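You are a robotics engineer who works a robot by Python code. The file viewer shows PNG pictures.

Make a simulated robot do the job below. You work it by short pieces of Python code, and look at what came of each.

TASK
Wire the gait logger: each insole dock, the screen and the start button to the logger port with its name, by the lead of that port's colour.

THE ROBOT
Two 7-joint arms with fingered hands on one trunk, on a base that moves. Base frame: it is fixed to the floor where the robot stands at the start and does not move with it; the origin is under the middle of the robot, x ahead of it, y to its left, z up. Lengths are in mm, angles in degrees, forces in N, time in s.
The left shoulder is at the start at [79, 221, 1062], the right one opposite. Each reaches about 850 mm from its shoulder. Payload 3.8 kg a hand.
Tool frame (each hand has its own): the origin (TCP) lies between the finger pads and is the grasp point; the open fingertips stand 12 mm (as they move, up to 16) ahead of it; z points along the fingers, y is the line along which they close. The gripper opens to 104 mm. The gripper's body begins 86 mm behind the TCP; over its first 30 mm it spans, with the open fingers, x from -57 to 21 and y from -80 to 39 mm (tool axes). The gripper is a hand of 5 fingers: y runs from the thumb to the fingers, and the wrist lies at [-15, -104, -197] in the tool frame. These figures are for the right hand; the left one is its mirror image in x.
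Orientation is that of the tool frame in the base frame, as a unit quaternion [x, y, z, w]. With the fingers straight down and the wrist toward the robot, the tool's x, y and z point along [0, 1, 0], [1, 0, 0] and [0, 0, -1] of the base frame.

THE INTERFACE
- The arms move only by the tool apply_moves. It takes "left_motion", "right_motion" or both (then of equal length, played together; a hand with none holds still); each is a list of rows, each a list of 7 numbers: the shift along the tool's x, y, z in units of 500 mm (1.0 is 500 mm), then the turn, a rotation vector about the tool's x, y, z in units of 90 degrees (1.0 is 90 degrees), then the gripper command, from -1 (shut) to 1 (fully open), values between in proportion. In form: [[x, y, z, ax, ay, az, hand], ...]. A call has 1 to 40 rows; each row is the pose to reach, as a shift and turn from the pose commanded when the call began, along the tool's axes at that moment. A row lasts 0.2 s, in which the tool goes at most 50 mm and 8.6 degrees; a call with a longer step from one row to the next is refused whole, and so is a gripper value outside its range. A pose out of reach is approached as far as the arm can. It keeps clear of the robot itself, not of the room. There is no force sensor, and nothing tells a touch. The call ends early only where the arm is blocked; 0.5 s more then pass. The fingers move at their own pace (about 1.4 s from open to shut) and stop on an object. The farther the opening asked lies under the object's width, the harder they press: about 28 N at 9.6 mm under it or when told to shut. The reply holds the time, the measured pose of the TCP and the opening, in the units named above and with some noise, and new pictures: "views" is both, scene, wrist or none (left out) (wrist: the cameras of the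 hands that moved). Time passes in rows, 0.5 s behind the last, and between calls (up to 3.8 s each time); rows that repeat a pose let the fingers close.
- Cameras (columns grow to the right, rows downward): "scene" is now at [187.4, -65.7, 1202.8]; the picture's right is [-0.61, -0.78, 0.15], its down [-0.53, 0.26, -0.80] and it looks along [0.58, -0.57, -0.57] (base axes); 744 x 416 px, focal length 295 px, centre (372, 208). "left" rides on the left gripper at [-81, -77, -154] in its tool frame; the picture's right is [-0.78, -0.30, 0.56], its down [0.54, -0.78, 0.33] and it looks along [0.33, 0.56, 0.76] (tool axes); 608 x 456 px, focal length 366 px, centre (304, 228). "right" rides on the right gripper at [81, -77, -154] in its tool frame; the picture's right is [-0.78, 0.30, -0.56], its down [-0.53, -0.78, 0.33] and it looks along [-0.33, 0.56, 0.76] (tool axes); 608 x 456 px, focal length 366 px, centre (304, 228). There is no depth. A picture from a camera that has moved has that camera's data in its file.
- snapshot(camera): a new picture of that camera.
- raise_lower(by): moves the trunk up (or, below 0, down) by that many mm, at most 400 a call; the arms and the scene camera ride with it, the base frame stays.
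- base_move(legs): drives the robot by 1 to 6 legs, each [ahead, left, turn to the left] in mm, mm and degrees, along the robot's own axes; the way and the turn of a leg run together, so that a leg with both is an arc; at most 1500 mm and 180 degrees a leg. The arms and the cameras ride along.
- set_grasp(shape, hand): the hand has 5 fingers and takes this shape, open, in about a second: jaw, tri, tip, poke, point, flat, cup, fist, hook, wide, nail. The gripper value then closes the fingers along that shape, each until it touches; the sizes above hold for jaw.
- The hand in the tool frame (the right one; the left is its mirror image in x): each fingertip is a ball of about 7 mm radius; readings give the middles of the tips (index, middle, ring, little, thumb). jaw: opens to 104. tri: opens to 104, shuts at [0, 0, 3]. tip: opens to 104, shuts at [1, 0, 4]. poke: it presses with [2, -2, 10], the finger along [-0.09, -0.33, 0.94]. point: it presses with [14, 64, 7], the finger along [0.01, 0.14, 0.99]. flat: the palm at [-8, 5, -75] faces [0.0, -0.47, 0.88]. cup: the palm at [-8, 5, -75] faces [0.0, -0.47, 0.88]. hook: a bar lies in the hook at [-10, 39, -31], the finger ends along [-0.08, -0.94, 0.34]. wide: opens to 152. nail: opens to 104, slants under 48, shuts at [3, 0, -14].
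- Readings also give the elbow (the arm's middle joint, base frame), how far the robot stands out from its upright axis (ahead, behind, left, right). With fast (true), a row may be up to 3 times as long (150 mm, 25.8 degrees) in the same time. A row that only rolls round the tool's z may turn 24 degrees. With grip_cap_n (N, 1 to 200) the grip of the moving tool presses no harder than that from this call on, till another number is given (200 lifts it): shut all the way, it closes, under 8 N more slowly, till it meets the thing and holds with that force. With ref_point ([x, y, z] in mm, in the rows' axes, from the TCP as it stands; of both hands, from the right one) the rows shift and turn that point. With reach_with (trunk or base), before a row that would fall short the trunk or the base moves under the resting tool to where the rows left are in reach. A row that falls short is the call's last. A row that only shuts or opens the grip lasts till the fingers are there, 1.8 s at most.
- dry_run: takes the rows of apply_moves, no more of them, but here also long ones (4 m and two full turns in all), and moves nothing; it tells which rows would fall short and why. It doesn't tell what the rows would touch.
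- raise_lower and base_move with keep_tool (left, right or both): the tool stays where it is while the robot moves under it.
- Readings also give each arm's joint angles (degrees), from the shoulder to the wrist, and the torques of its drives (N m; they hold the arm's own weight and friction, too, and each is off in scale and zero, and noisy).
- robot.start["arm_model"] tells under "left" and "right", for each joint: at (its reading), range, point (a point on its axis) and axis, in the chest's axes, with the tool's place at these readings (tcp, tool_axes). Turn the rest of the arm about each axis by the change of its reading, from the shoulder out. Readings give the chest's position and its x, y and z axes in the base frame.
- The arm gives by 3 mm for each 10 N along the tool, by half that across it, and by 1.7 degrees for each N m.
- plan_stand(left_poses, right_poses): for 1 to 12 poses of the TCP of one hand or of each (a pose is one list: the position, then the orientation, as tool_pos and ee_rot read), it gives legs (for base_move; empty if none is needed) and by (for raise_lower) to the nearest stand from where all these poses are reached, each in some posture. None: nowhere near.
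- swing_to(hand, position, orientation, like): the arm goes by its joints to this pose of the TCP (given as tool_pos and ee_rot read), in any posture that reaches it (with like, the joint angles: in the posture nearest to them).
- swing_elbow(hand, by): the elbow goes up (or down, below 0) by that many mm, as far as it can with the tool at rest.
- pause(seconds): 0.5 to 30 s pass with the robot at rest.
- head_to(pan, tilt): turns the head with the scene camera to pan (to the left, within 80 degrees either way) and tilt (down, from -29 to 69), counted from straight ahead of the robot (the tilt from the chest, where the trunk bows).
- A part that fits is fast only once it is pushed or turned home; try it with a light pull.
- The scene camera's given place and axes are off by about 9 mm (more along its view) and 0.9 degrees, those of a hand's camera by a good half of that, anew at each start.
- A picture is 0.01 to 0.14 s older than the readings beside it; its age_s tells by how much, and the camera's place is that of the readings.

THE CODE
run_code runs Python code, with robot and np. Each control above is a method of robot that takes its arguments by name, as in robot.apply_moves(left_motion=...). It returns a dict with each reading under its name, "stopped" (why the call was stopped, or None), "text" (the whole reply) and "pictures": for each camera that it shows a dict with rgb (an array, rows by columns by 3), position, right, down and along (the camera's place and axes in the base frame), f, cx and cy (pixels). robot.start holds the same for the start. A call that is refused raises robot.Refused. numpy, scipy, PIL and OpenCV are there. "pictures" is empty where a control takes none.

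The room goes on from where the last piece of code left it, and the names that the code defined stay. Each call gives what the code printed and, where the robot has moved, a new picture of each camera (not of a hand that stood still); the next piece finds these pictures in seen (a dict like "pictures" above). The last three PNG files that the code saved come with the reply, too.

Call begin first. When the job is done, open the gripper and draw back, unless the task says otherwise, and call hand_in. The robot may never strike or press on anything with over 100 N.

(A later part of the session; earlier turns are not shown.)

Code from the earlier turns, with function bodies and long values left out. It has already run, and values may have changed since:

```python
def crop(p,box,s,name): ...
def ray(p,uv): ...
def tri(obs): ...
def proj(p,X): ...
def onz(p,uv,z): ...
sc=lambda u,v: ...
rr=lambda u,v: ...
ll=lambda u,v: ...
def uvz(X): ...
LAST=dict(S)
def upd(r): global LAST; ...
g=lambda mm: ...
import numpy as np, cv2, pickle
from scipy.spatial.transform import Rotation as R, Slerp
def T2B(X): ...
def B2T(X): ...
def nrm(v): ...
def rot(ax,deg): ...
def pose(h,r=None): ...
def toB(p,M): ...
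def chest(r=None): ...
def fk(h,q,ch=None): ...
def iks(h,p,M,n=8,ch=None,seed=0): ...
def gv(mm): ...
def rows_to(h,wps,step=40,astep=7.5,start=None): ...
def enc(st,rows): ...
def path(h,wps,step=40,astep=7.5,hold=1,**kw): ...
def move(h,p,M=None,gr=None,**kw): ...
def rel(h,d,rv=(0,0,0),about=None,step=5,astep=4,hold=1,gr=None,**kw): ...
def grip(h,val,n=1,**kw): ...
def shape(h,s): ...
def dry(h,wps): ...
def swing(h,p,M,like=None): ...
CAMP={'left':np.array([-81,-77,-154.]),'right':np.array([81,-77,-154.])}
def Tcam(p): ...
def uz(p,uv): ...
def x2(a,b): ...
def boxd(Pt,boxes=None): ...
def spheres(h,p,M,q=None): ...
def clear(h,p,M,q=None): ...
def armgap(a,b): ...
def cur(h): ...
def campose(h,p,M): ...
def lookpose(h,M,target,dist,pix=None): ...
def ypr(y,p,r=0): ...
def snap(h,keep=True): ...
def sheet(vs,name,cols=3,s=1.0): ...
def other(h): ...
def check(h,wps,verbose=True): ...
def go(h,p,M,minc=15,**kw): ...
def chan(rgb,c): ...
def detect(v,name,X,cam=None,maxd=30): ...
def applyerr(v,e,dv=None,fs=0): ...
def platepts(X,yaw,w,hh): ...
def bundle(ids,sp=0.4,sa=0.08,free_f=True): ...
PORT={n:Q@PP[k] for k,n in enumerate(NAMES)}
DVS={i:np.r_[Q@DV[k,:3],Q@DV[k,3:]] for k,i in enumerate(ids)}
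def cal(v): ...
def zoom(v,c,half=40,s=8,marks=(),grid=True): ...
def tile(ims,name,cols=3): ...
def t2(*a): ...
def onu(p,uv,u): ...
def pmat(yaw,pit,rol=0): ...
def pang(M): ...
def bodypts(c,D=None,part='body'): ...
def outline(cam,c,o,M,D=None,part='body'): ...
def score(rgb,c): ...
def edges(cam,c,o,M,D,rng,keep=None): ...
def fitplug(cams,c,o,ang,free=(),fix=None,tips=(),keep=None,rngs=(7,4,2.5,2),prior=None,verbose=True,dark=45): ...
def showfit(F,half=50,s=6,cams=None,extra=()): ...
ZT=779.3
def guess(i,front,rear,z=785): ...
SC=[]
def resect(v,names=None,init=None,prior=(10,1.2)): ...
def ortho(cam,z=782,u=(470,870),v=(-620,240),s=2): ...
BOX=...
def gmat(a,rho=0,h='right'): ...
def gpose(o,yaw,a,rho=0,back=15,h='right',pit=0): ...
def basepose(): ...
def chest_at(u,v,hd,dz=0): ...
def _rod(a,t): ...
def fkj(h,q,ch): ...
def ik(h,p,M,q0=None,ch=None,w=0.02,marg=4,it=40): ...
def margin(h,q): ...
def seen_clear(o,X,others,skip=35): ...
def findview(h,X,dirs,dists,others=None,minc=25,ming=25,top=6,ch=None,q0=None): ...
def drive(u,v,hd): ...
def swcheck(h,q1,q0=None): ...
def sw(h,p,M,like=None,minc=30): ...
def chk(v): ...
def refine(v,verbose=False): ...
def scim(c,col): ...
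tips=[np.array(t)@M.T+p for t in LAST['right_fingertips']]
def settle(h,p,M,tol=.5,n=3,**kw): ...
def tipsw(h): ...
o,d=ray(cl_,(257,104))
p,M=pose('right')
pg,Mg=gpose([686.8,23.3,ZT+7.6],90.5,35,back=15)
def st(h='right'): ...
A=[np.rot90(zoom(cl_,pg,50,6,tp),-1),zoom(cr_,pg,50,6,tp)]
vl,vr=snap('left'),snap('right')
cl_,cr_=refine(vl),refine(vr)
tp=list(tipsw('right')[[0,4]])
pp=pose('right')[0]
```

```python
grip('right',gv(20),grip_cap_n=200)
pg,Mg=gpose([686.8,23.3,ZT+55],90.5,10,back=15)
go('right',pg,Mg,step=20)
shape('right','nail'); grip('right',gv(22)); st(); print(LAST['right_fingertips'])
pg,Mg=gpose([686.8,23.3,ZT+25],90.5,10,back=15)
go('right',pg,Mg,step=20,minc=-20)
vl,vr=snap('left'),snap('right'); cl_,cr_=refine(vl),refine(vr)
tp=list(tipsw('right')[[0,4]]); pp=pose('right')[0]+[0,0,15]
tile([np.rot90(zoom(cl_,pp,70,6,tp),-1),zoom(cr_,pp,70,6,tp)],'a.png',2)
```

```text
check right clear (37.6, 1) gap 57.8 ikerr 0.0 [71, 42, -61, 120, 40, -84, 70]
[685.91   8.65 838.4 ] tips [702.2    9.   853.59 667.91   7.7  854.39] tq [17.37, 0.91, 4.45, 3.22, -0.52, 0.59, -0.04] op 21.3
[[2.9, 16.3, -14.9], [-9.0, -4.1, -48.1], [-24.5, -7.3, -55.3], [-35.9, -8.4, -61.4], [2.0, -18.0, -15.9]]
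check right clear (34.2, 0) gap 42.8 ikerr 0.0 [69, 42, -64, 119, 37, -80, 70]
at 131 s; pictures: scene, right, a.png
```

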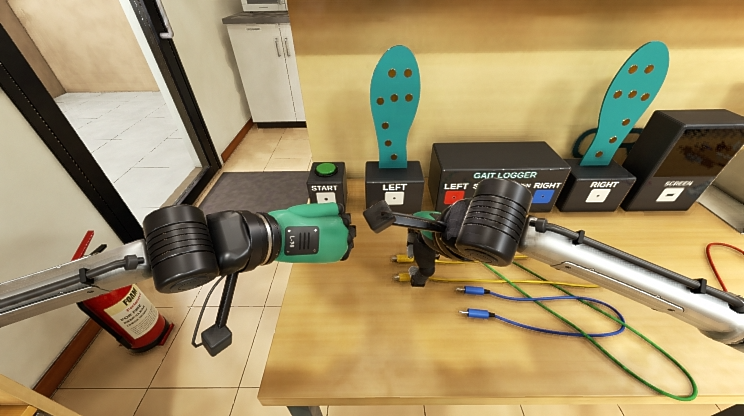

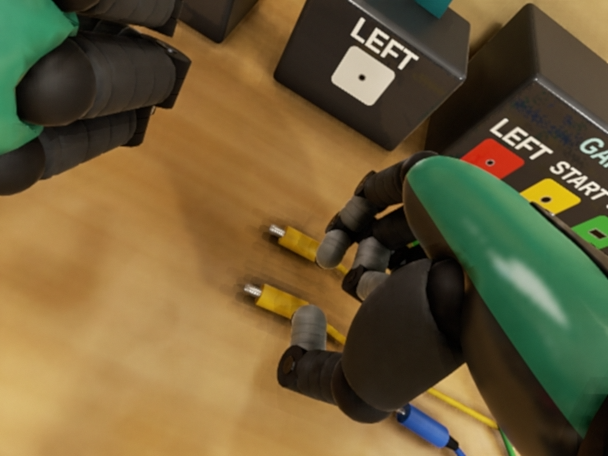

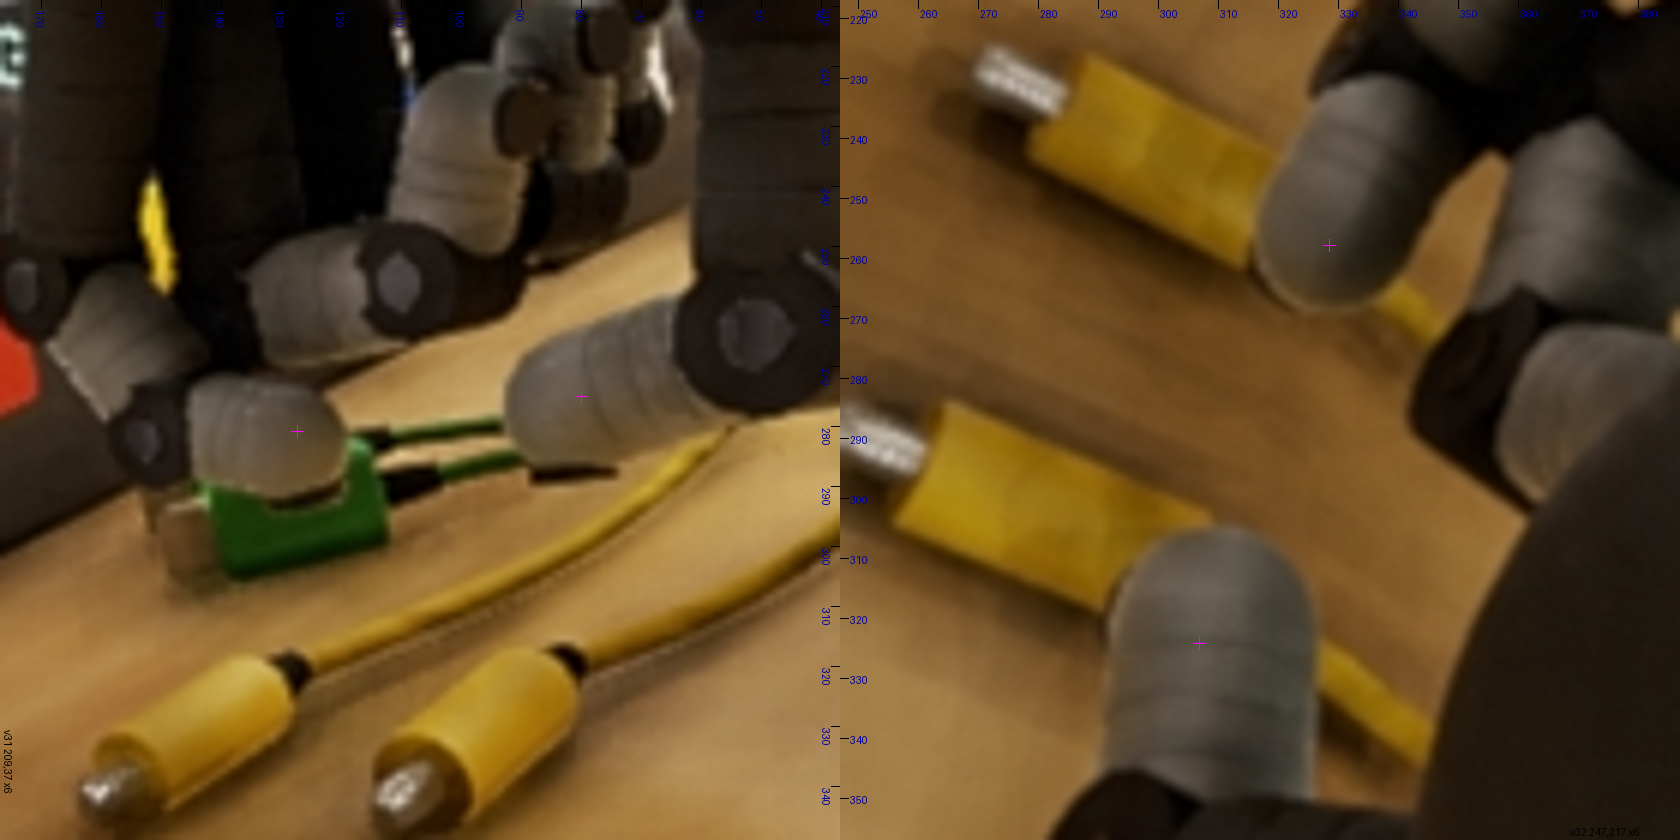

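```python
F=fitplug([cl_,cr_],'y',[686.5,23,785.1],[91,0,0],prior=[20,20,.3,30,.5,1])
rel('right',[0,0,35],step=15)
shape('right','tip'); grip('right',gv(22))
pg,Mg=gpose(np.r_[F['o'][:2],ZT+8.3],F['ang'][0],8,back=14)
move('right',pg+[0,0,8],Mg,step=12); print(settle('right',pg+[0,0,8],Mg,n=2)); st()
for dz in [-4,-2,-1.5,-1.5,-1]:
    rel('right',[0,0,dz]); st()
```

```text
fit y o [687.52  21.3  784.04] ang [93.78 -0.28  0.  ] {} n [27, 36] med 0.11 sd [0.17 0.15 0.26 0.56 0.68 0.  ]
OFF right [691.32   4.72 800.  ] err [ 2.84 -2.12  0.93] 0.4

[-1.48  1.45  0.13]
[686.99   8.29 799.2 ] tips [704.44   9.75 795.76 667.98   8.02 796.95] tq [17.56, 0.31, 4.55, 3.49, -0.43, 0.49, -0.08] op 22.8
[687.56   8.17 793.7 ] tips [705.02   9.63 790.26 668.55   7.9  791.45] tq [17.11, 0.66, 4.49, 3.94, -0.55, 0.65, 0.02] op 22.8
[687.1    7.69 791.4 ] tips [704.55   9.15 787.96 668.08   7.42 789.15] tq [16.95, 0.51, 4.17, 3.24, -0.51, 0.48, -0.07] op 22.9
[685.76   8.49 793.7 ] tips [703.22  10.01 790.36 667.8    7.75 789.88] tq [14.35, 1.89, 3.23, 2.61, -0.24, 0.0, -0.1] op 19.8
[686.79   7.37 791.9 ] tips [704.23   8.86 788.46 668.01   6.51 788.77] tq [13.01, 1.95, 2.64, 2.55, -0.32, 0.27, -0.05] op 23.4
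[686.56   7.4  792.  ] tips [702.27   7.91 789.16 667.79   6.51 788.84] tq [12.88, 1.37, 2.52, 1.78, -0.47, 0.22, -0.09] op 21.9
at 141 s; pictures: scene, right
```

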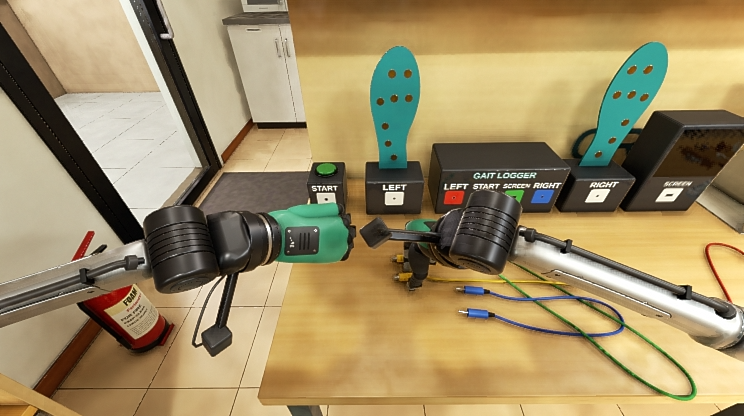

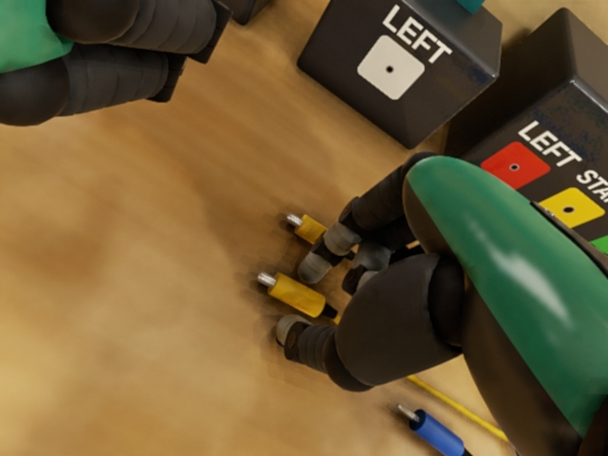

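```python
def both(pp=None,half=45,s=6,rotk=-1):
    global cl_,cr_,vl,vr
    vl,vr=snap('left'),snap('right'); cl_,cr_=refine(vl),refine(vr)
    tp=list(tipsw('right')[[0,4]]); pp=np.mean(tp,0) if pp is None else pp
    return [np.rot90(zoom(cl_,pp,half,s,tp),rotk),zoom(cr_,pp,half,s,tp)]
A=both()
grip('right',-1,n=2,grip_cap_n=5); st(); print(LAST['right_fingertips'])
B=both()
rel('right',[0,0,14],step=4); st(); print(LAST['right_fingertips'])
C=both()
tile([A[0],B[0],C[0],A[1],B[1],C[1]],'a.png',3)
```

```text
[685.5    8.61 792.  ] tips [691.49  10.69 788.62 669.3    8.4  788.11] tq [13.15, 2.26, 2.65, 1.12, -0.41, 0.0, -0.16] op 4.0
[[1.2, 6.1, 3.6], [-9.3, -4.5, -52.1], [-24.7, -7.5, -59.8], [-35.7, -7.7, -65.6], [0.3, -16.2, 3.9]]
[686.84   7.81 802.3 ] tips [693.52  10.14 798.86 671.85   7.47 799.17] tq [17.69, 0.7, 4.66, 3.5, -0.47, 0.59, -0.07] op 5.1
[[1.4, 6.8, 3.7], [-8.3, -2.4, -56.5], [-25.1, -6.5, -63.4], [-37.1, -5.8, -69.4], [0.2, -15.0, 3.1]]
at 144 s; pictures: scene, right, a.png
```

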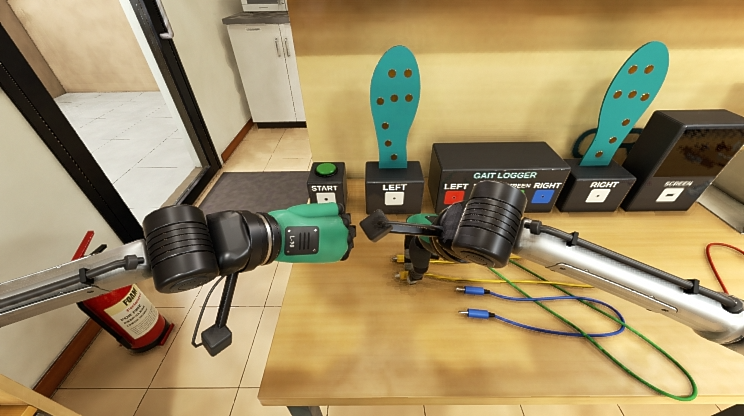

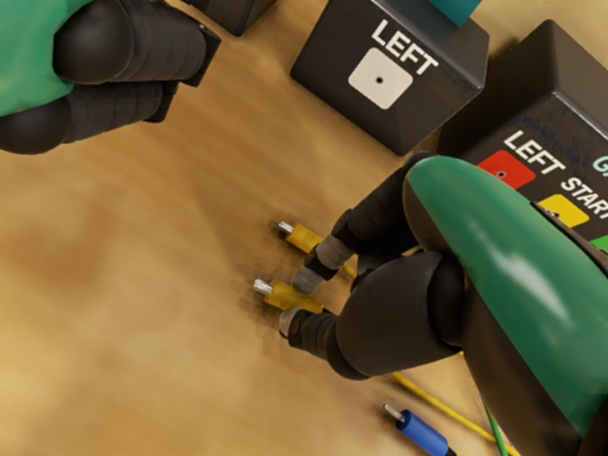

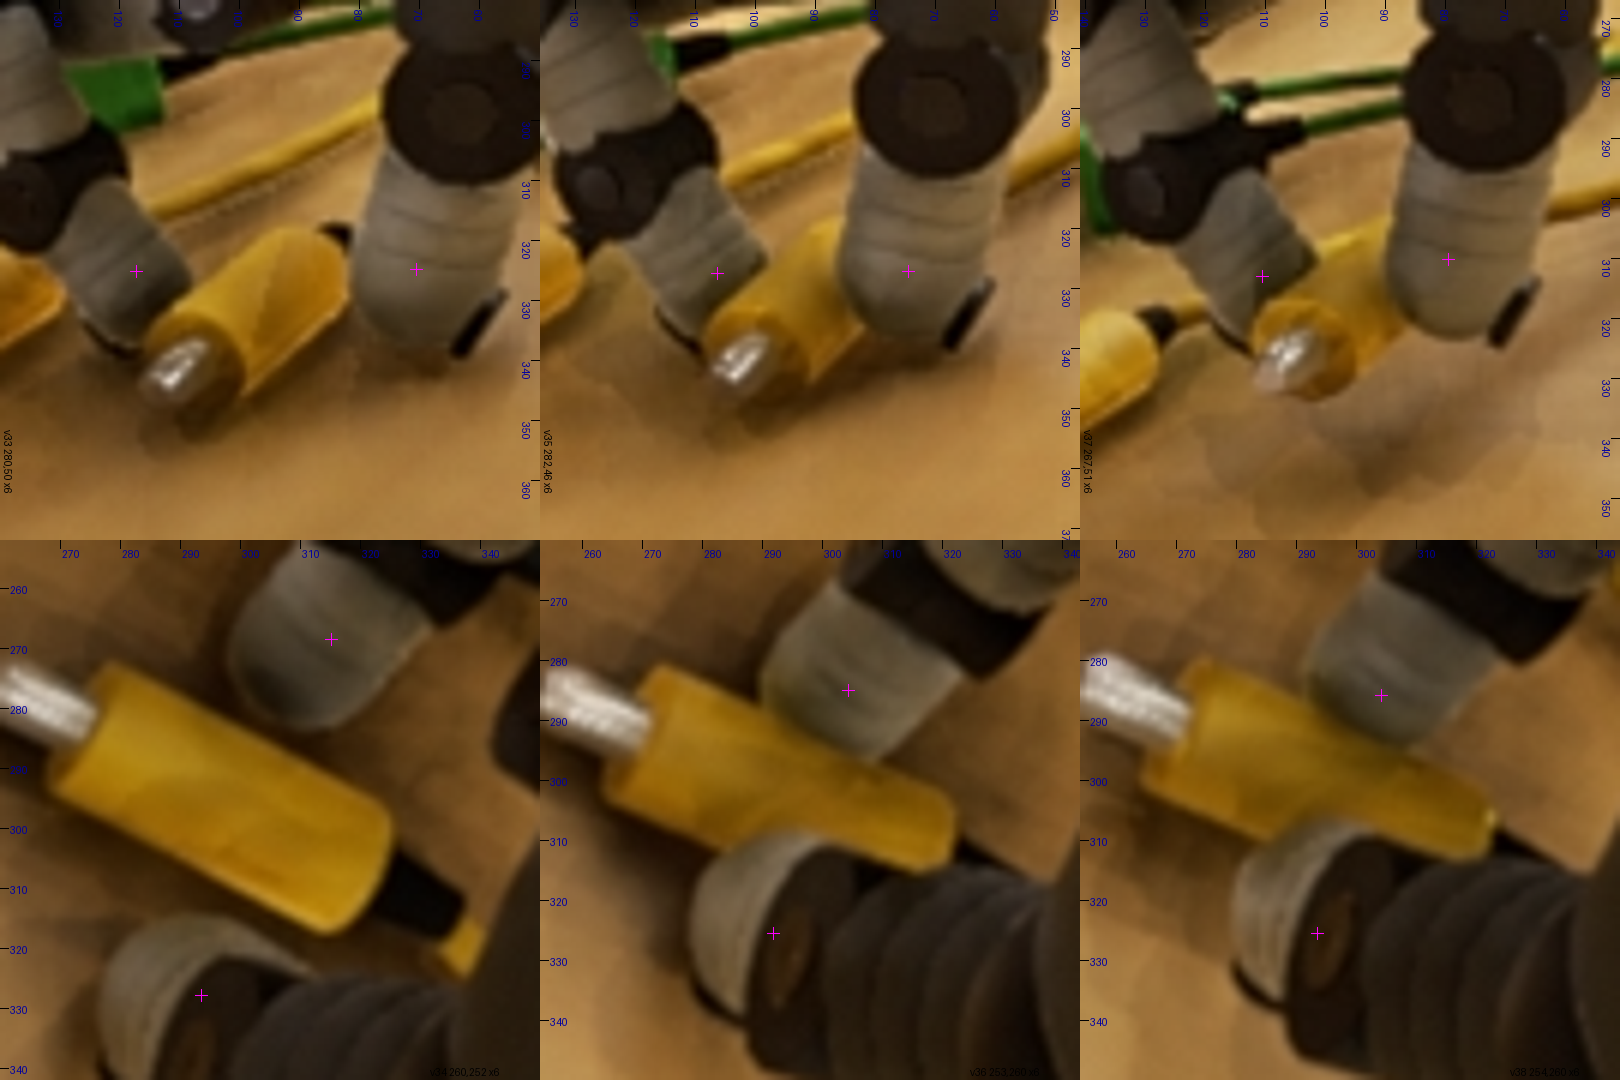

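```python
def inhand(F,h='right'):
    p,M=pose(h); return M.T@(F['o']-p),M.T@F['M']
def finger_keep(h='right',r=8.5):
    tp=tipsw(h)[[0,4]]
    def keep(cam,X,q):
        for t in tp:
            uv=proj(cam,t); rad=r*cam['f']/np.linalg.norm(t-cam['position'])
            if np.linalg.norm(q-uv)<rad: return False
        return True
    return keep
F=fitplug([cl_,cr_],'y',F['o']+[-4,0,10],[93,3,0],keep=finger_keep()); print(inhand(F)[0])
A=showfit(F,45)
upd(robot.pause(seconds=6)); st(); both()
F=fitplug([cl_,cr_],'y',F['o'],F['ang'],keep=finger_keep()); print(inhand(F)[0],LAST['right_fingertips'][0],LAST['right_fingertips'][4])
B=showfit(F,45)
grip('right',-1,n=2,grip_cap_n=9); st(); both()
F=fitplug([cl_,cr_],'y',F['o'],F['ang'],keep=finger_keep()); print(inhand(F)[0],LAST['right_fingertips'][0],LAST['right_fingertips'][4])
C=showfit(F,45)
tile([np.rot90(x[0],-1) for x in(A,B,C)]+[x[1] for x in(A,B,C)],'a.png',3)
```

```text
fit y o [685.77  22.13 791.3 ] ang [93.44 -3.87  0.  ] {} n [20, 23] med 0.29 sd [0.34 0.18 0.53 1.26 1.81 0.  ]
[12.73 -0.21 12.85]
[686.9    7.94 801.9 ] tips [693.44  11.14 797.17 673.44   7.11 799.31] tq [17.54, 0.84, 4.45, 3.85, -0.51, 0.55, -0.02] op 3.8
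fit y o [686.65  22.79 789.81] ang [88.42 -8.84  0.  ] {} n [18, 20] med 0.37 sd [0.42 0.19 0.61 1.7  1.59 0.  ]
[13.05  0.64 14.  ] [2.1, 6.7, 5.1] [-0.3, -13.5, 2.5]
[686.9    7.94 801.9 ] tips [694.1   10.14 797.43 673.44   7.11 799.31] tq [17.21, 0.95, 4.61, 3.79, -0.48, 0.58, -0.01] op 3.7
fit y o [686.46  23.02 790.15] ang [85.97 -9.59  0.  ] {} n [20, 17] med 0.45 sd [0.39 0.27 0.61 2.94 1.77 0.  ]
[13.34  0.46 13.69] [1.1, 7.3, 4.7] [-0.3, -13.5, 2.5]
at 151 s; pictures: scene, a.png
```

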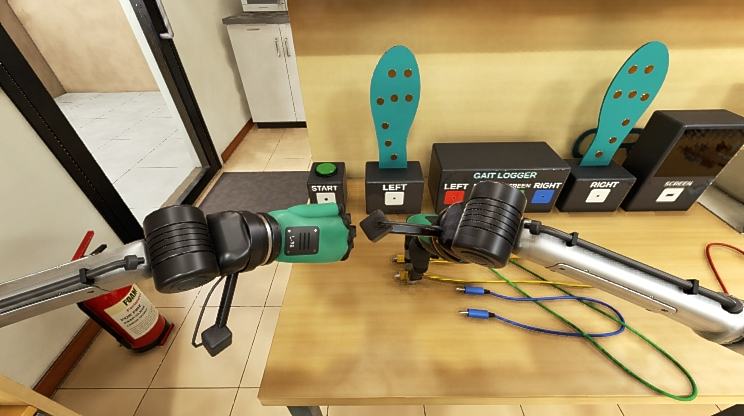

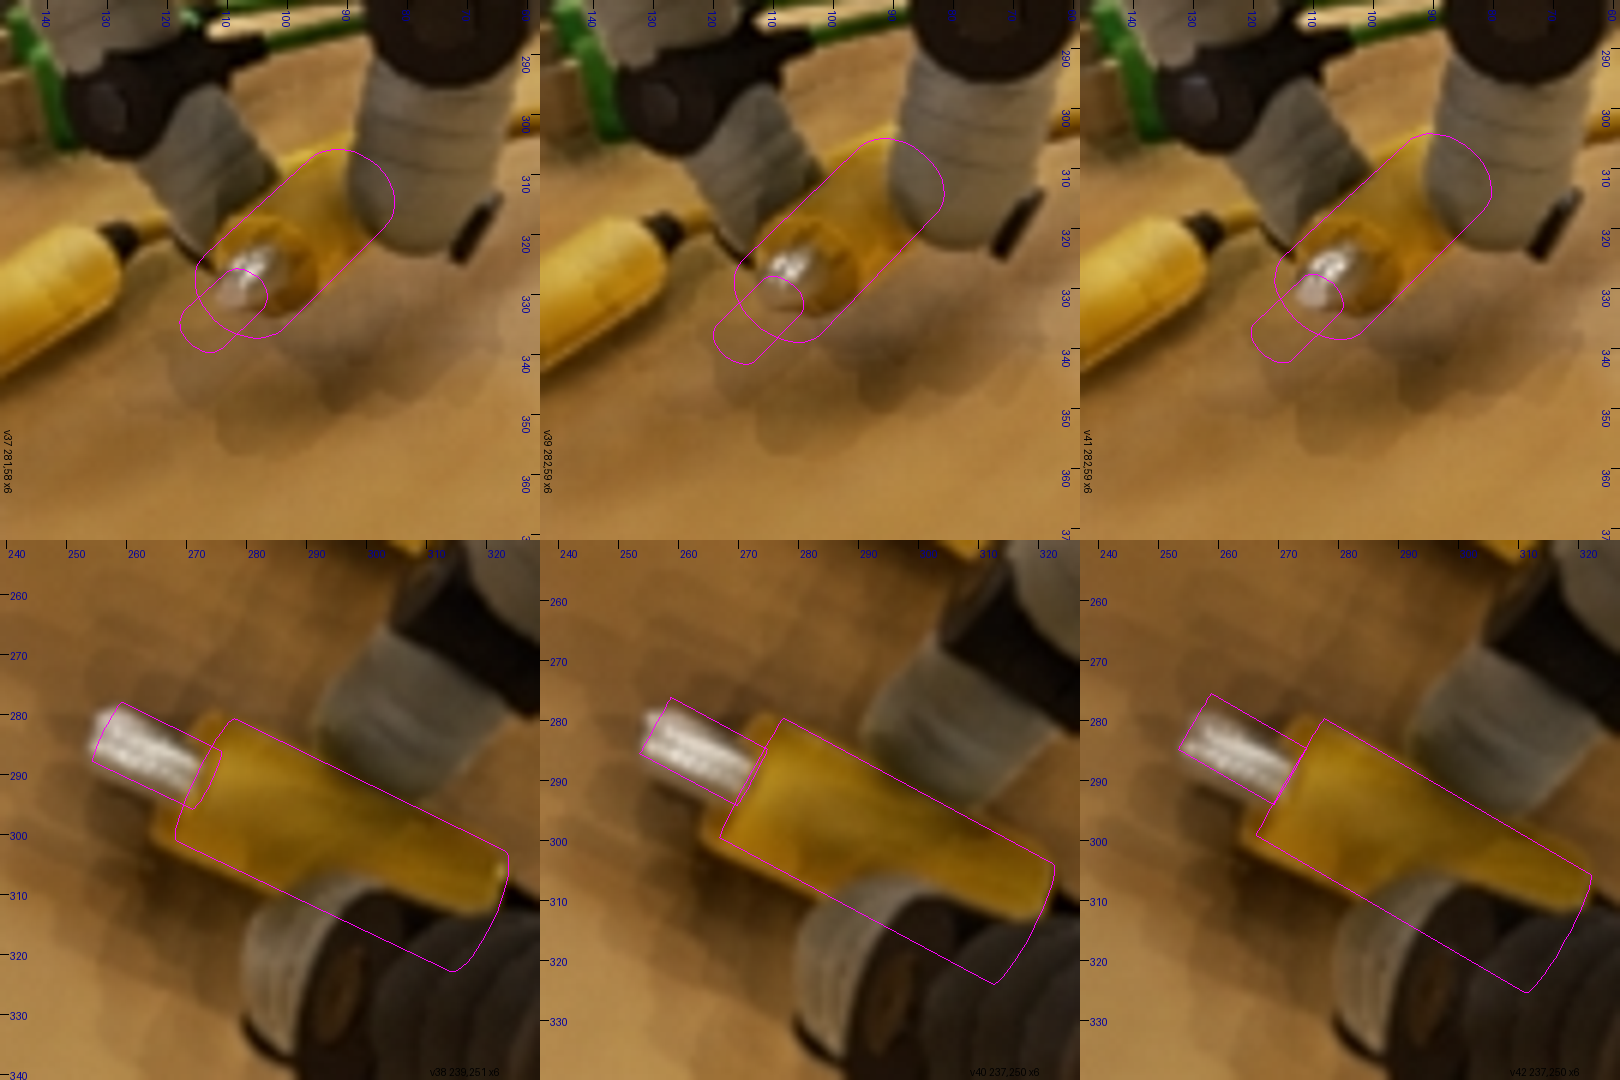

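```python
ims=[]
for f_ in [13,18]:
    grip('right',-1,n=3,grip_cap_n=f_); st(); print(LAST['right_fingertips'][0],LAST['right_fingertips'][4]); both()
    ims.append([zoom(cl_,(327,104),45,6),zoom(cr_,(284,295),45,6)])
upd(robot.pause(seconds=5)); both(); st(); ims.append([zoom(cl_,(327,104),45,6),zoom(cr_,(284,295),45,6)])
tile([x[0] for x in ims]+[x[1] for x in ims],'a.png',3)
```

```text
[686.9    7.94 801.9 ] tips [694.1   10.14 797.43 673.45   7.15 798.3 ] tq [17.23, 1.13, 4.51, 3.92, -0.5, 0.57, -0.02] op 2.6
[1.1, 7.3, 4.7] [-0.4, -13.5, 3.5]
[686.9    7.94 801.9 ] tips [692.93  11.15 798.38 673.45   7.15 798.3 ] tq [17.32, 0.92, 4.4, 3.79, -0.49, 0.61, -0.02] op 3.0
[2.3, 6.2, 3.9] [-0.4, -13.5, 3.5]
[686.9    7.94 801.9 ] tips [692.93  11.15 798.38 673.45   7.15 798.3 ] tq [17.36, 1.01, 4.58, 3.92, -0.48, 0.57, -0.02] op 2.5
at 157 s; pictures: scene, a.png
```

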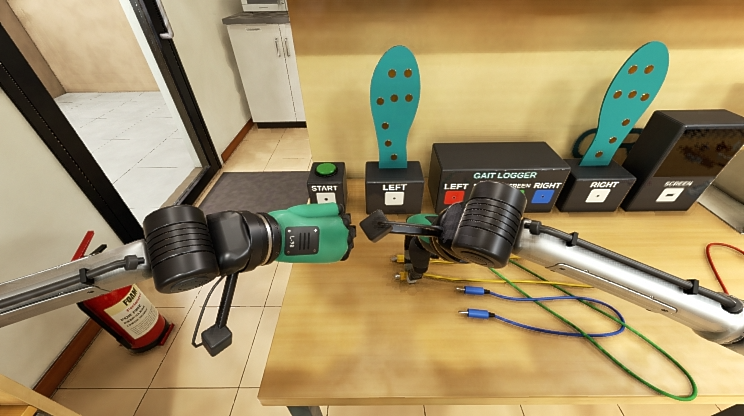

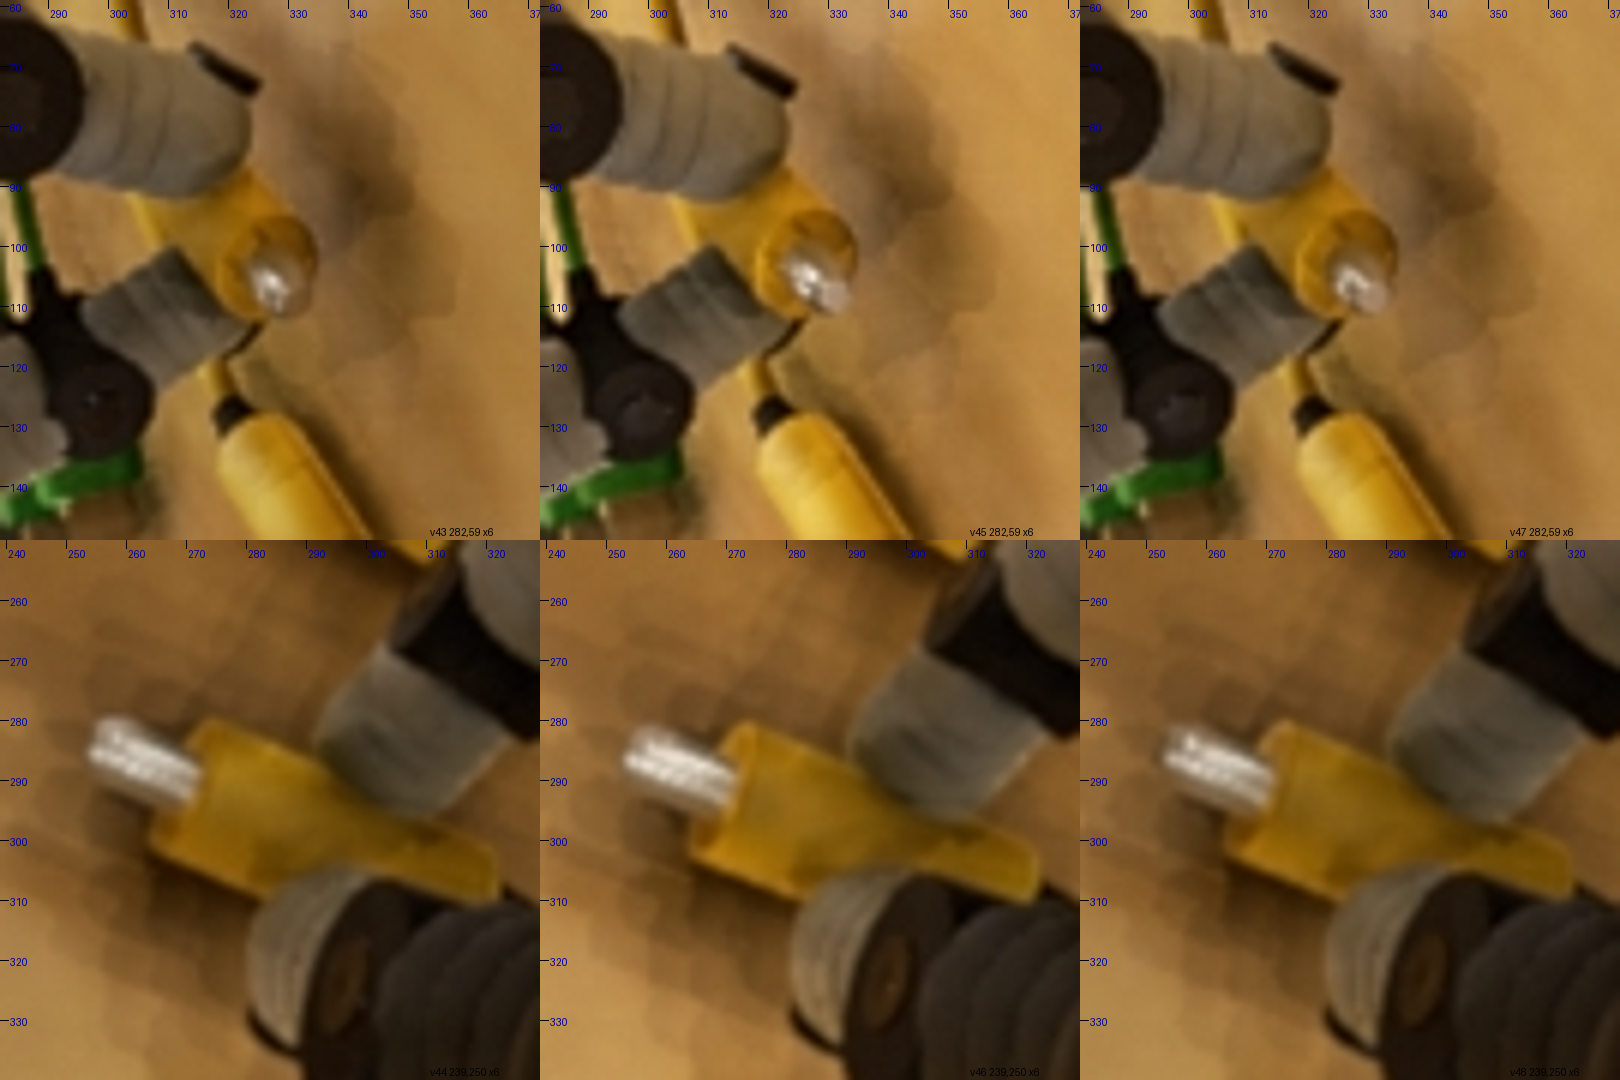

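```python
tip=tri([(cl_,(330.7,107.7)),(cr_,(255.3,284.3))]); fr=tri([(cl_,(326.5,103)),(cr_,(269.5,290.5))]); print(tip,fr)
d=nrm(tip[0]-fr[0]); a0=[np.degrees(np.arctan2(d[1],d[0])),np.degrees(np.arcsin(d[2])),0]; print(a0)
F=fitplug([cl_,cr_],'y',fr[0],a0,keep=finger_keep(),tips=[(cl_,(330.7,107.7)),(cr_,(255.3,284.3))],rngs=(2.5,2,1.5)); IH=inhand(F); print(IH)
tile(showfit(F,45),'a.png',2)
print('table back',onz(cal(20),(458,103),ZT),onz(cal(21),(230,126),ZT))
print('insole dots',t2((7,(375,168)),(8,(401,177.5)),(9,(355,222.5))),t2((7,(253,72)),(8,(281.5,79.5)),(9,(272.5,118.5))),t2((7,(304,15.5)),(8,(333,25)),(9,(314,86.5))))
def ins_pose(port,IH,rho,stand=0,h='right',pin=0):
    o,Mp=IH; x=Mp[:,0]; 
    yy=nrm(np.array([0,-1. if h=='right' else 1.,0])-x*(x@[0,-1. if h=='right' else 1.,0])); B=np.c_[x,yy,np.cross(x,yy)]
    M=rot([1,0,0],rho)@B.T
    return np.array(port,float)-np.array([stand+pin,0,0])-M@o,M
for rho in(15,25,35,45):
    p,M=ins_pose(PORT['dSTART'],IH,rho); q,e=ik('right',p,M,[70,10,-50,80,30,-90,140]); print(rho,p,np.round(q),round(e,1),'cam',p+M@CAMP['right'],'wrist',p+M@[-15,-104,-197])
```

```text
(array([680.75,  32.25, 794.54]), array([1.49, 1.49])) (array([681.96,  24.36, 794.28]), array([1.42, 1.42]))
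[np.float64(98.74732431975983), np.float64(1.8525746205628397), 0]
fit y o [684.77  23.82 791.14] ang [100.87   3.93  -0.  ] {} n [15, 13] med 0.14 sd [0.33 0.21 0.66 0.63 1.52 0.  ]
(array([14.37, -1.16, 12.83]), array([[ 0.99, -0.12,  0.07],
       [-0.12, -0.99,  0.01],
       [ 0.07, -0.02, -1.  ]]))
table back [986.88 206.35 779.3 ] [988.62 133.06 779.3 ]
insole dots (array([895.51,  23.71, 889.15]), array([0.09, 0.36, 0.28])) (array([896.63,  50.99, 999.16]), array([0.23, 0.3 , 0.12])) (array([ 896.21,    1.87, 1004.01]), array([0.17, 0.3 , 0.17]))
15 [832.98 156.65 835.16] [103. -19. -90.  23.  73. -99. 139.] 53.0 cam [ 912.57  180.82 1006.3 ] wrist [ 818.04  209.07 1051.68]
25 [832.98 154.66 834.58] [103. -19. -90.  18.  80. -94. 136.] 34.3 cam [ 912.57  148.75 1007.31] wrist [ 818.04  168.7  1056.91]
35 [832.98 152.81 833.66] [101. -19. -53.   6.  50. -92. 127.] 63.7 cam [ 912.57  117.   1002.74] wrist [ 818.04  128.03 1055.04]
45 [832.98 151.15 832.43] [100. -19. -51.   7.  57. -88. 123.] 12.5 cam [912.57  86.52 992.72] wrist [ 818.04   88.3  1046.15]
at 157 s; pictures: a.png
```

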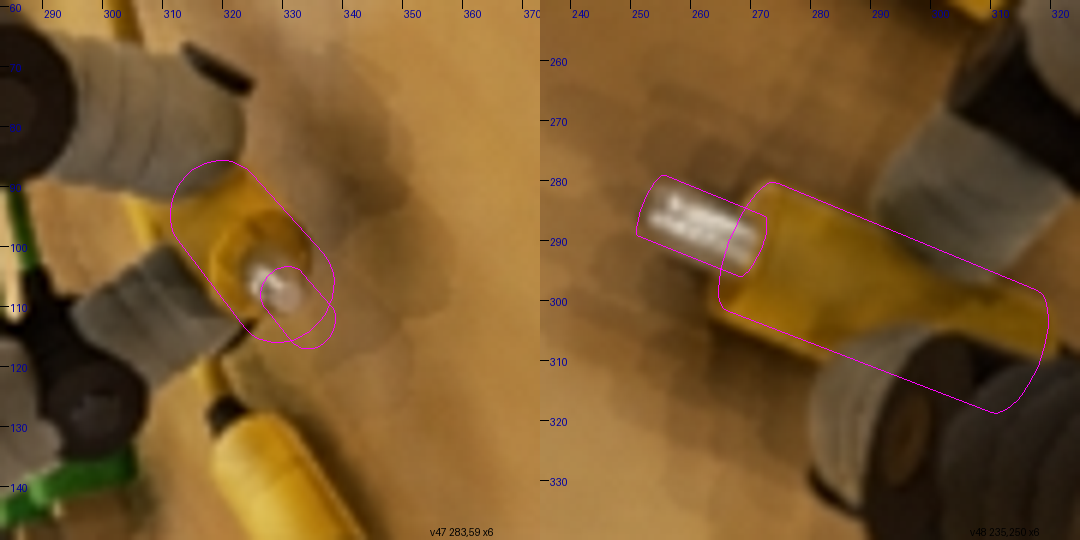

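```python
print('post',onz(cal(SC[2]|{'cam':'scene'}),(147,216),0))
print('elbows',B2T(LAST['left_elbow']),B2T(LAST['right_elbow']),LAST['stands out'])
print(DVS[47],DVS[48])
BOX[2]=([848,-32,ZT],[940,80,868]); BOX[3]=([890,-25,ZT],[903,75,1110]); BOX[6]=([890,-430,ZT],[903,-325,1110]); BOX[10]=([985,-1600,0],[1400,240,1200])
for b in [tuple(basepose()),(200,100,0),(210,80,10)]:
    ch=chest_at(*b); print(b)
    for nm,(p,M) in [('put',gpose([715,150,786],60,8)),('pick',gpose([715,150,786],60,35)),('ins25',gpose(PORT['dSTART'],0,35,25)),('ins35',gpose(PORT['dSTART'],0,35,35)),('ins45',gpose(PORT['dSTART'],0,35,45))]:
        q,e=ik('right',p,M,[60,20,-40,90,30,-80,120],ch); print('  ',nm,np.round(q),round(e,1),clear('right',p,M),fk('right',q,ch)[2][3])
```

```text
post [569.3  749.48   0.  ]
elbows [396.28 522.29 989.1 ] [ 438.99 -330.26  937.6 ] [575.0, 362.0, 524.0, 467.0]
[-0.43 -0.56 -0.88 -0.03  0.03 -0.01] [0. 0. 0. 0. 0. 0.]
(np.float64(155.5873928980759), np.float64(65.79341282514356), np.float64(0.358457480203505))
   put [  82.    8.  -81.   91.   30. -101.  107.] 0.1 (16.0, 0) [ 512.15 -165.5   958.95]
   pick [ 52.  16. -60. 108.   1. -85. 106.] 0.0 (12.3, 0) [ 426.94 -209.89  846.63]
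   ins25 [ 75. -16. -50.  53.   5. -98. 153.] 0.1 (15.1, 0) [488.36 -52.56 950.28]
   ins35 [ 69. -13. -43.  61.   5. -95. 153.] 0.1 (15.1, 0) [481.09 -69.29 923.95]
   ins45 [ 64. -11. -37.  68.   7. -91. 153.] 0.1 (15.1, 0) [470.33 -81.39 900.91]
(200, 100, 0)
   put [  81.   16.  -82.  105.   31. -105.  112.] 0.1 (16.0, 0) [ 549.12 -172.72  955.28]
   pick [ 45.  22. -59. 121.  -2. -88. 106.] 0.1 (12.3, 0) [ 438.53 -210.01  833.25]
   ins25 [  61.  -12.  -43.   75.   -7. -107.  147.] 0.1 (15.1, 0) [502.31 -41.74 888.95]
   ins35 [  57.  -10.  -38.   81.   -4. -104.  148.] 0.1 (15.1, 0) [491.9  -53.23 872.18]
   ins45 [ 52.  -8. -34.  86.   1. -99. 149.] 0.1 (15.1, 0) [479.55 -62.99 856.53]
(210, 80, 10)
   put [  92.   26.  -93.  113.   43. -104.  127.] 0.1 (16.0, 0) [ 612.05 -175.87 1006.82]
   pick [ 38.  28. -53. 128.  -6. -93. 109.] 0.1 (12.3, 0) [ 472.35 -219.    827.19]
   ins25 [  72.   10.  -60.   86.   21. -111.  168.] 4.5 (15.1, 0) [ 584.55 -106.86  921.82]
   ins35 [  48.   -9.  -27.   92.  -15. -108.  143.] 0.1 (15.1, 0) [497.67 -35.95 841.84]
   ins45 [  44.   -7.  -24.   97.   -8. -104.  145.] 0.1 (15.1, 0) [486.71 -47.38 829.92]
at 157 s; pictures: none, as the robot has not moved
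```

```python
BOX[12]=([-600,740,0],[600,1200,2200])
pl,Ml=pose('left'); go('left',pl+[20,150,25],Ml); print(B2T(LAST['left_elbow']),LAST['left_joint angles'])
p,M=pose('right')
w1=(p+[-5,100,8],M); w2=(np.array([700,150,808.]),rot([0,0,1],-35)@M)
check('right',[w1,w2]); print(dry('right',[w1,w2])[:200])
path('right',[w1,w2],step=15,astep=5); st(); print(LAST['right_joint angles'])
```

```text
check left clear (81.6, 0) gap 67.7 ikerr 0.3 [85, 79, -79, 118, 100, -24, -89]
OFF left [737.5  279.36 878.6 ] err [ 0.   -1.79 -3.4 ] 0.0

[ 316.15  568.43 1040.6 ] [82.1, 79.2, -76.4, 117.5, 99.6, -24.2, -88.7]
check right clear (30.6, 1) gap -8.1 ikerr 0.0 [75, 3, -71, 90, 20, -108, 101]
every row is in reach
right fingertips at the last pose, as now bent (base frame): [[715.0, -93.0, 804.0], [695.0, -98.0, 864.0], [680.0, -106.0, 869.0], [671.0, -114.0, 873.0], [703.0, -77.0, 805.0]]
[698.52 150.45 807.5 ] tips [704.22 148.22 803.45 687.01 157.26 803.75] tq [19.48, -5.53, 3.61, 4.36, -0.6, 0.19, -0.05] op 2.6
[73.8, 2.0, -70.1, 89.9, 18.6, -108.3, 100.0]
at 162 s; pictures: scene, right, left
```

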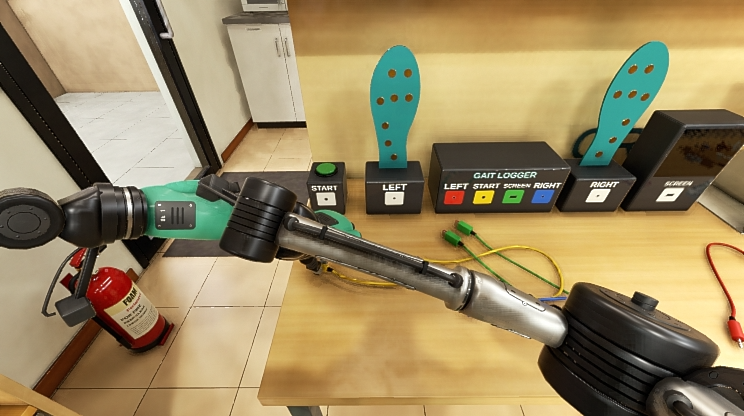

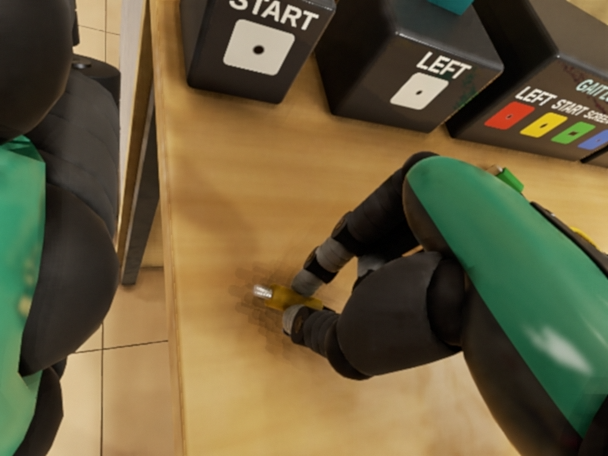

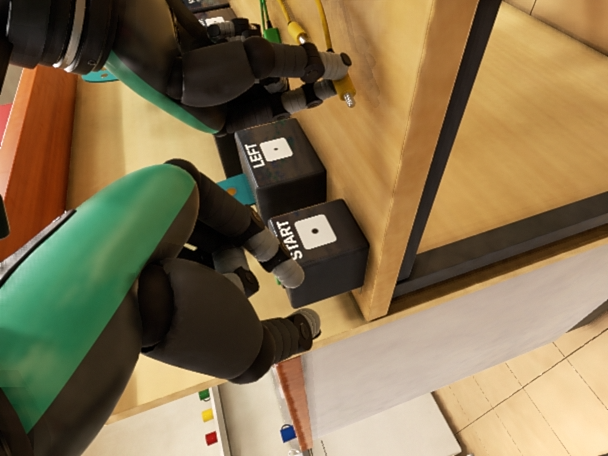

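```python
def gop(h,wps,minc=10,ming=5,**kw):
    c,gp,e=check(h,wps)
    if c<minc or gp<ming or e>3: raise RuntimeError('too close / ik')
    t=dry(h,wps)
    if not t.startswith('every row is in reach'): print(t); raise RuntimeError('dry')
    return path(h,wps,**kw)
rel('right',[0,-15,-4],step=5); rel('right',[0,0,-9],step=3); st()
grip('right',gv(24)); st()
rel('right',[0,0,25],step=8)
pg,Mg=gpose([708,148,ZT+45],62,35,back=14)
move('right',pg,Mg,step=15,astep=5); st()
tile(both(np.array([705,140,790]),60,6),'a.png',2)
print(DVS[vl['id']],DVS[vr['id']])
```

```text
[700.1  136.91 794.9 ] tips [705.81 134.69 790.85 689.86 144.86 792.19] tq [19.09, -3.84, 3.75, 4.66, -0.66, 0.14, 0.0] op 2.7
[700.13 136.81 795.2 ] tips [716.86 127.13 791.55 683.79 147.24 792.1 ] tq [19.24, -4.61, 3.79, 4.57, -0.59, 0.05, -0.02] op 25.0
[701.28 134.14 825.8 ] tips [719.28 126.85 822.63 685.   144.83 823.33] tq [17.26, -3.43, 3.85, 5.01, -0.7, 0.4, -0.05] op 24.8
[-0.02  0.28 -1.91 -0.    0.03  0.02] [-0.94  0.05 -0.65 -0.1   0.02  0.06]
at 169 s; pictures: scene, right, a.png
```

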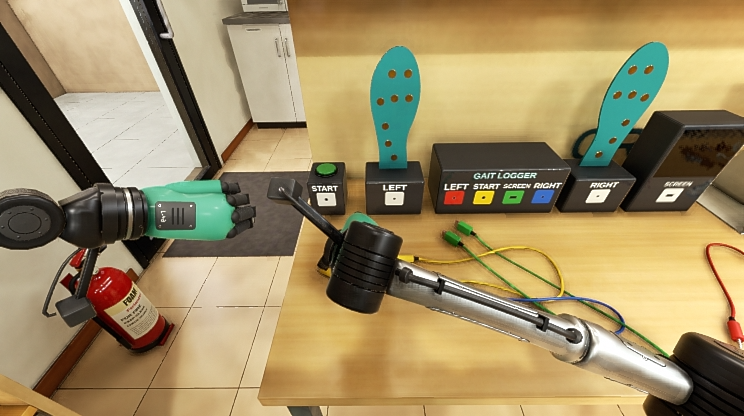

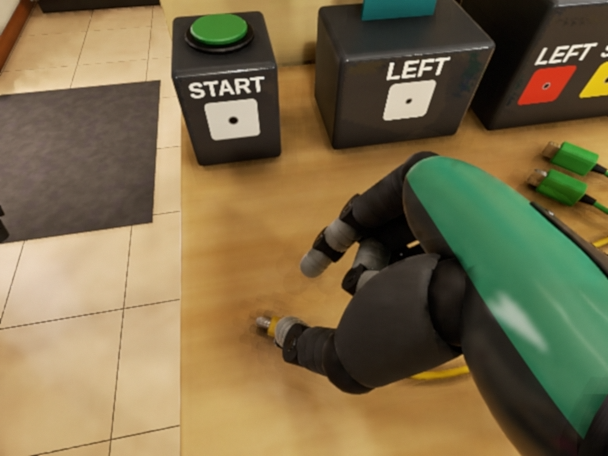

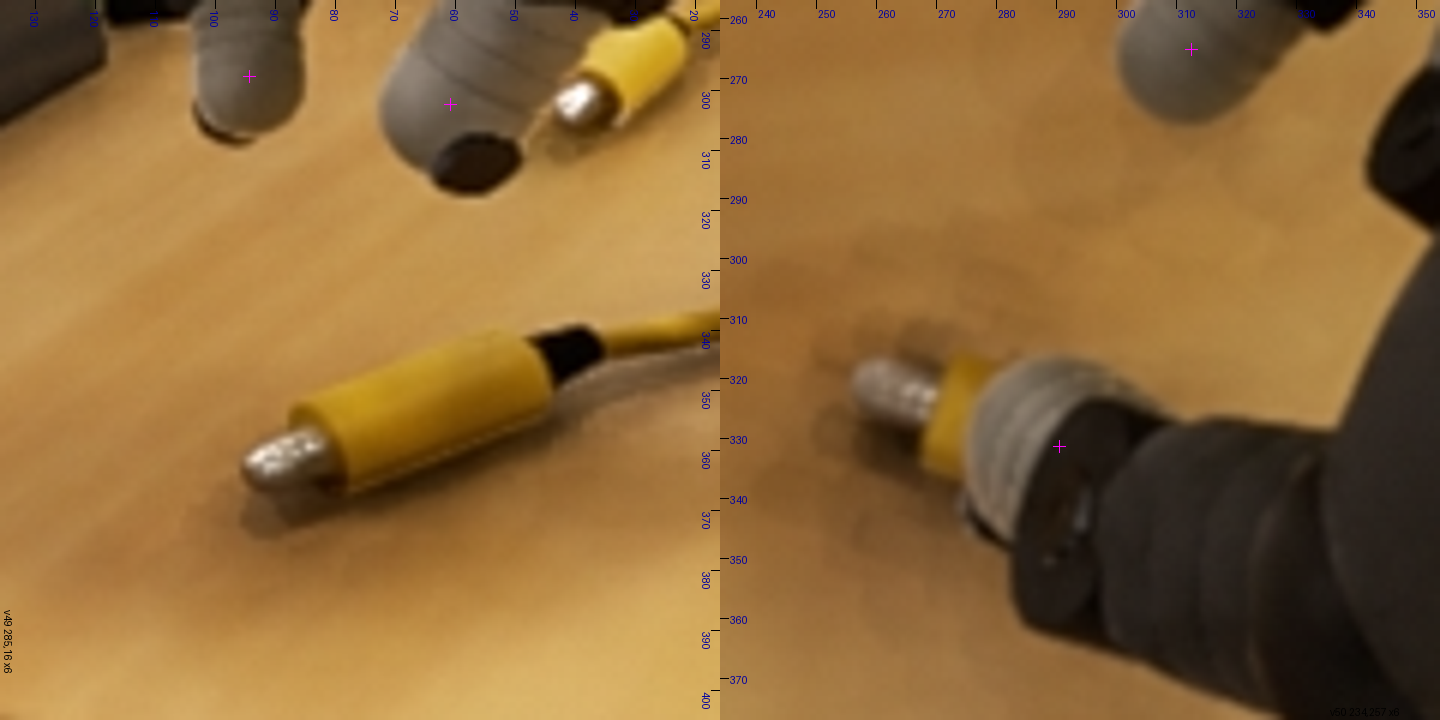

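```python
a=onz(cl_,(360,85.5),785.1); b=onz(cl_,(346,46),785.1); print(a,b,onz(cr_,(256,319.5),785.1))
d=a-b; yaw=np.degrees(np.arctan2(d[1],d[0])); print(yaw)
rel('right',[0,0,20],step=10)
drive(175,120,0); print(B2T(LAST['left_elbow']),LAST['stands out'])
pg,Mg=gpose(np.r_[a[:2],ZT+8.5],yaw,35,back=14.5)
gop('right',[(pg+[0,0,30],Mg),(pg+[0,0,12],Mg)],step=15); st(); print(LAST['right_joint angles'],pg)
vr=snap('right'); cr_=refine(vr,True)
F=fitplug([cr_],'y',a,[yaw,0,0],prior=[20,20,.05,30,.1,1],keep=finger_keep())
tile(showfit(F,50,8,extra=list(tipsw('right')[[0,4]])),'a.png',1)
```

```text
[705.69 155.37 785.1 ] [689.37 128.78 785.1 ] [709.92 162.14 785.1 ]
58.44821075495254
base [177.33 121.55   0.16]
[ 335.79  623.24 1037.9 ] [597.0, 356.0, 570.0, 361.0]
check right clear (26.1, 0) gap 116.2 ikerr 0.0 [59, 29, -68, 121, 9, -88, 117]
[696.27 142.98 801.7 ] tips [713.83 134.68 798.59 680.63 154.57 799.18] tq [15.19, -1.85, 3.76, 4.97, -0.71, 0.53, -0.09] op 24.8
[59.6, 29.7, -68.4, 121.0, 8.5, -88.0, 117.0] [697.05 141.3  790.67]
view 51 right ['red'] [-0.49 -0.12 -0.96  0.04  0.03 -0.03]
fit y o [704.45 153.36 785.1 ] ang [61.31  0.   -0.  ] {} n [24] med 0.12 sd [0.19 0.15 0.05 0.6  0.1  0.  ]
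at 173 s; pictures: scene, right, left, a.png
```

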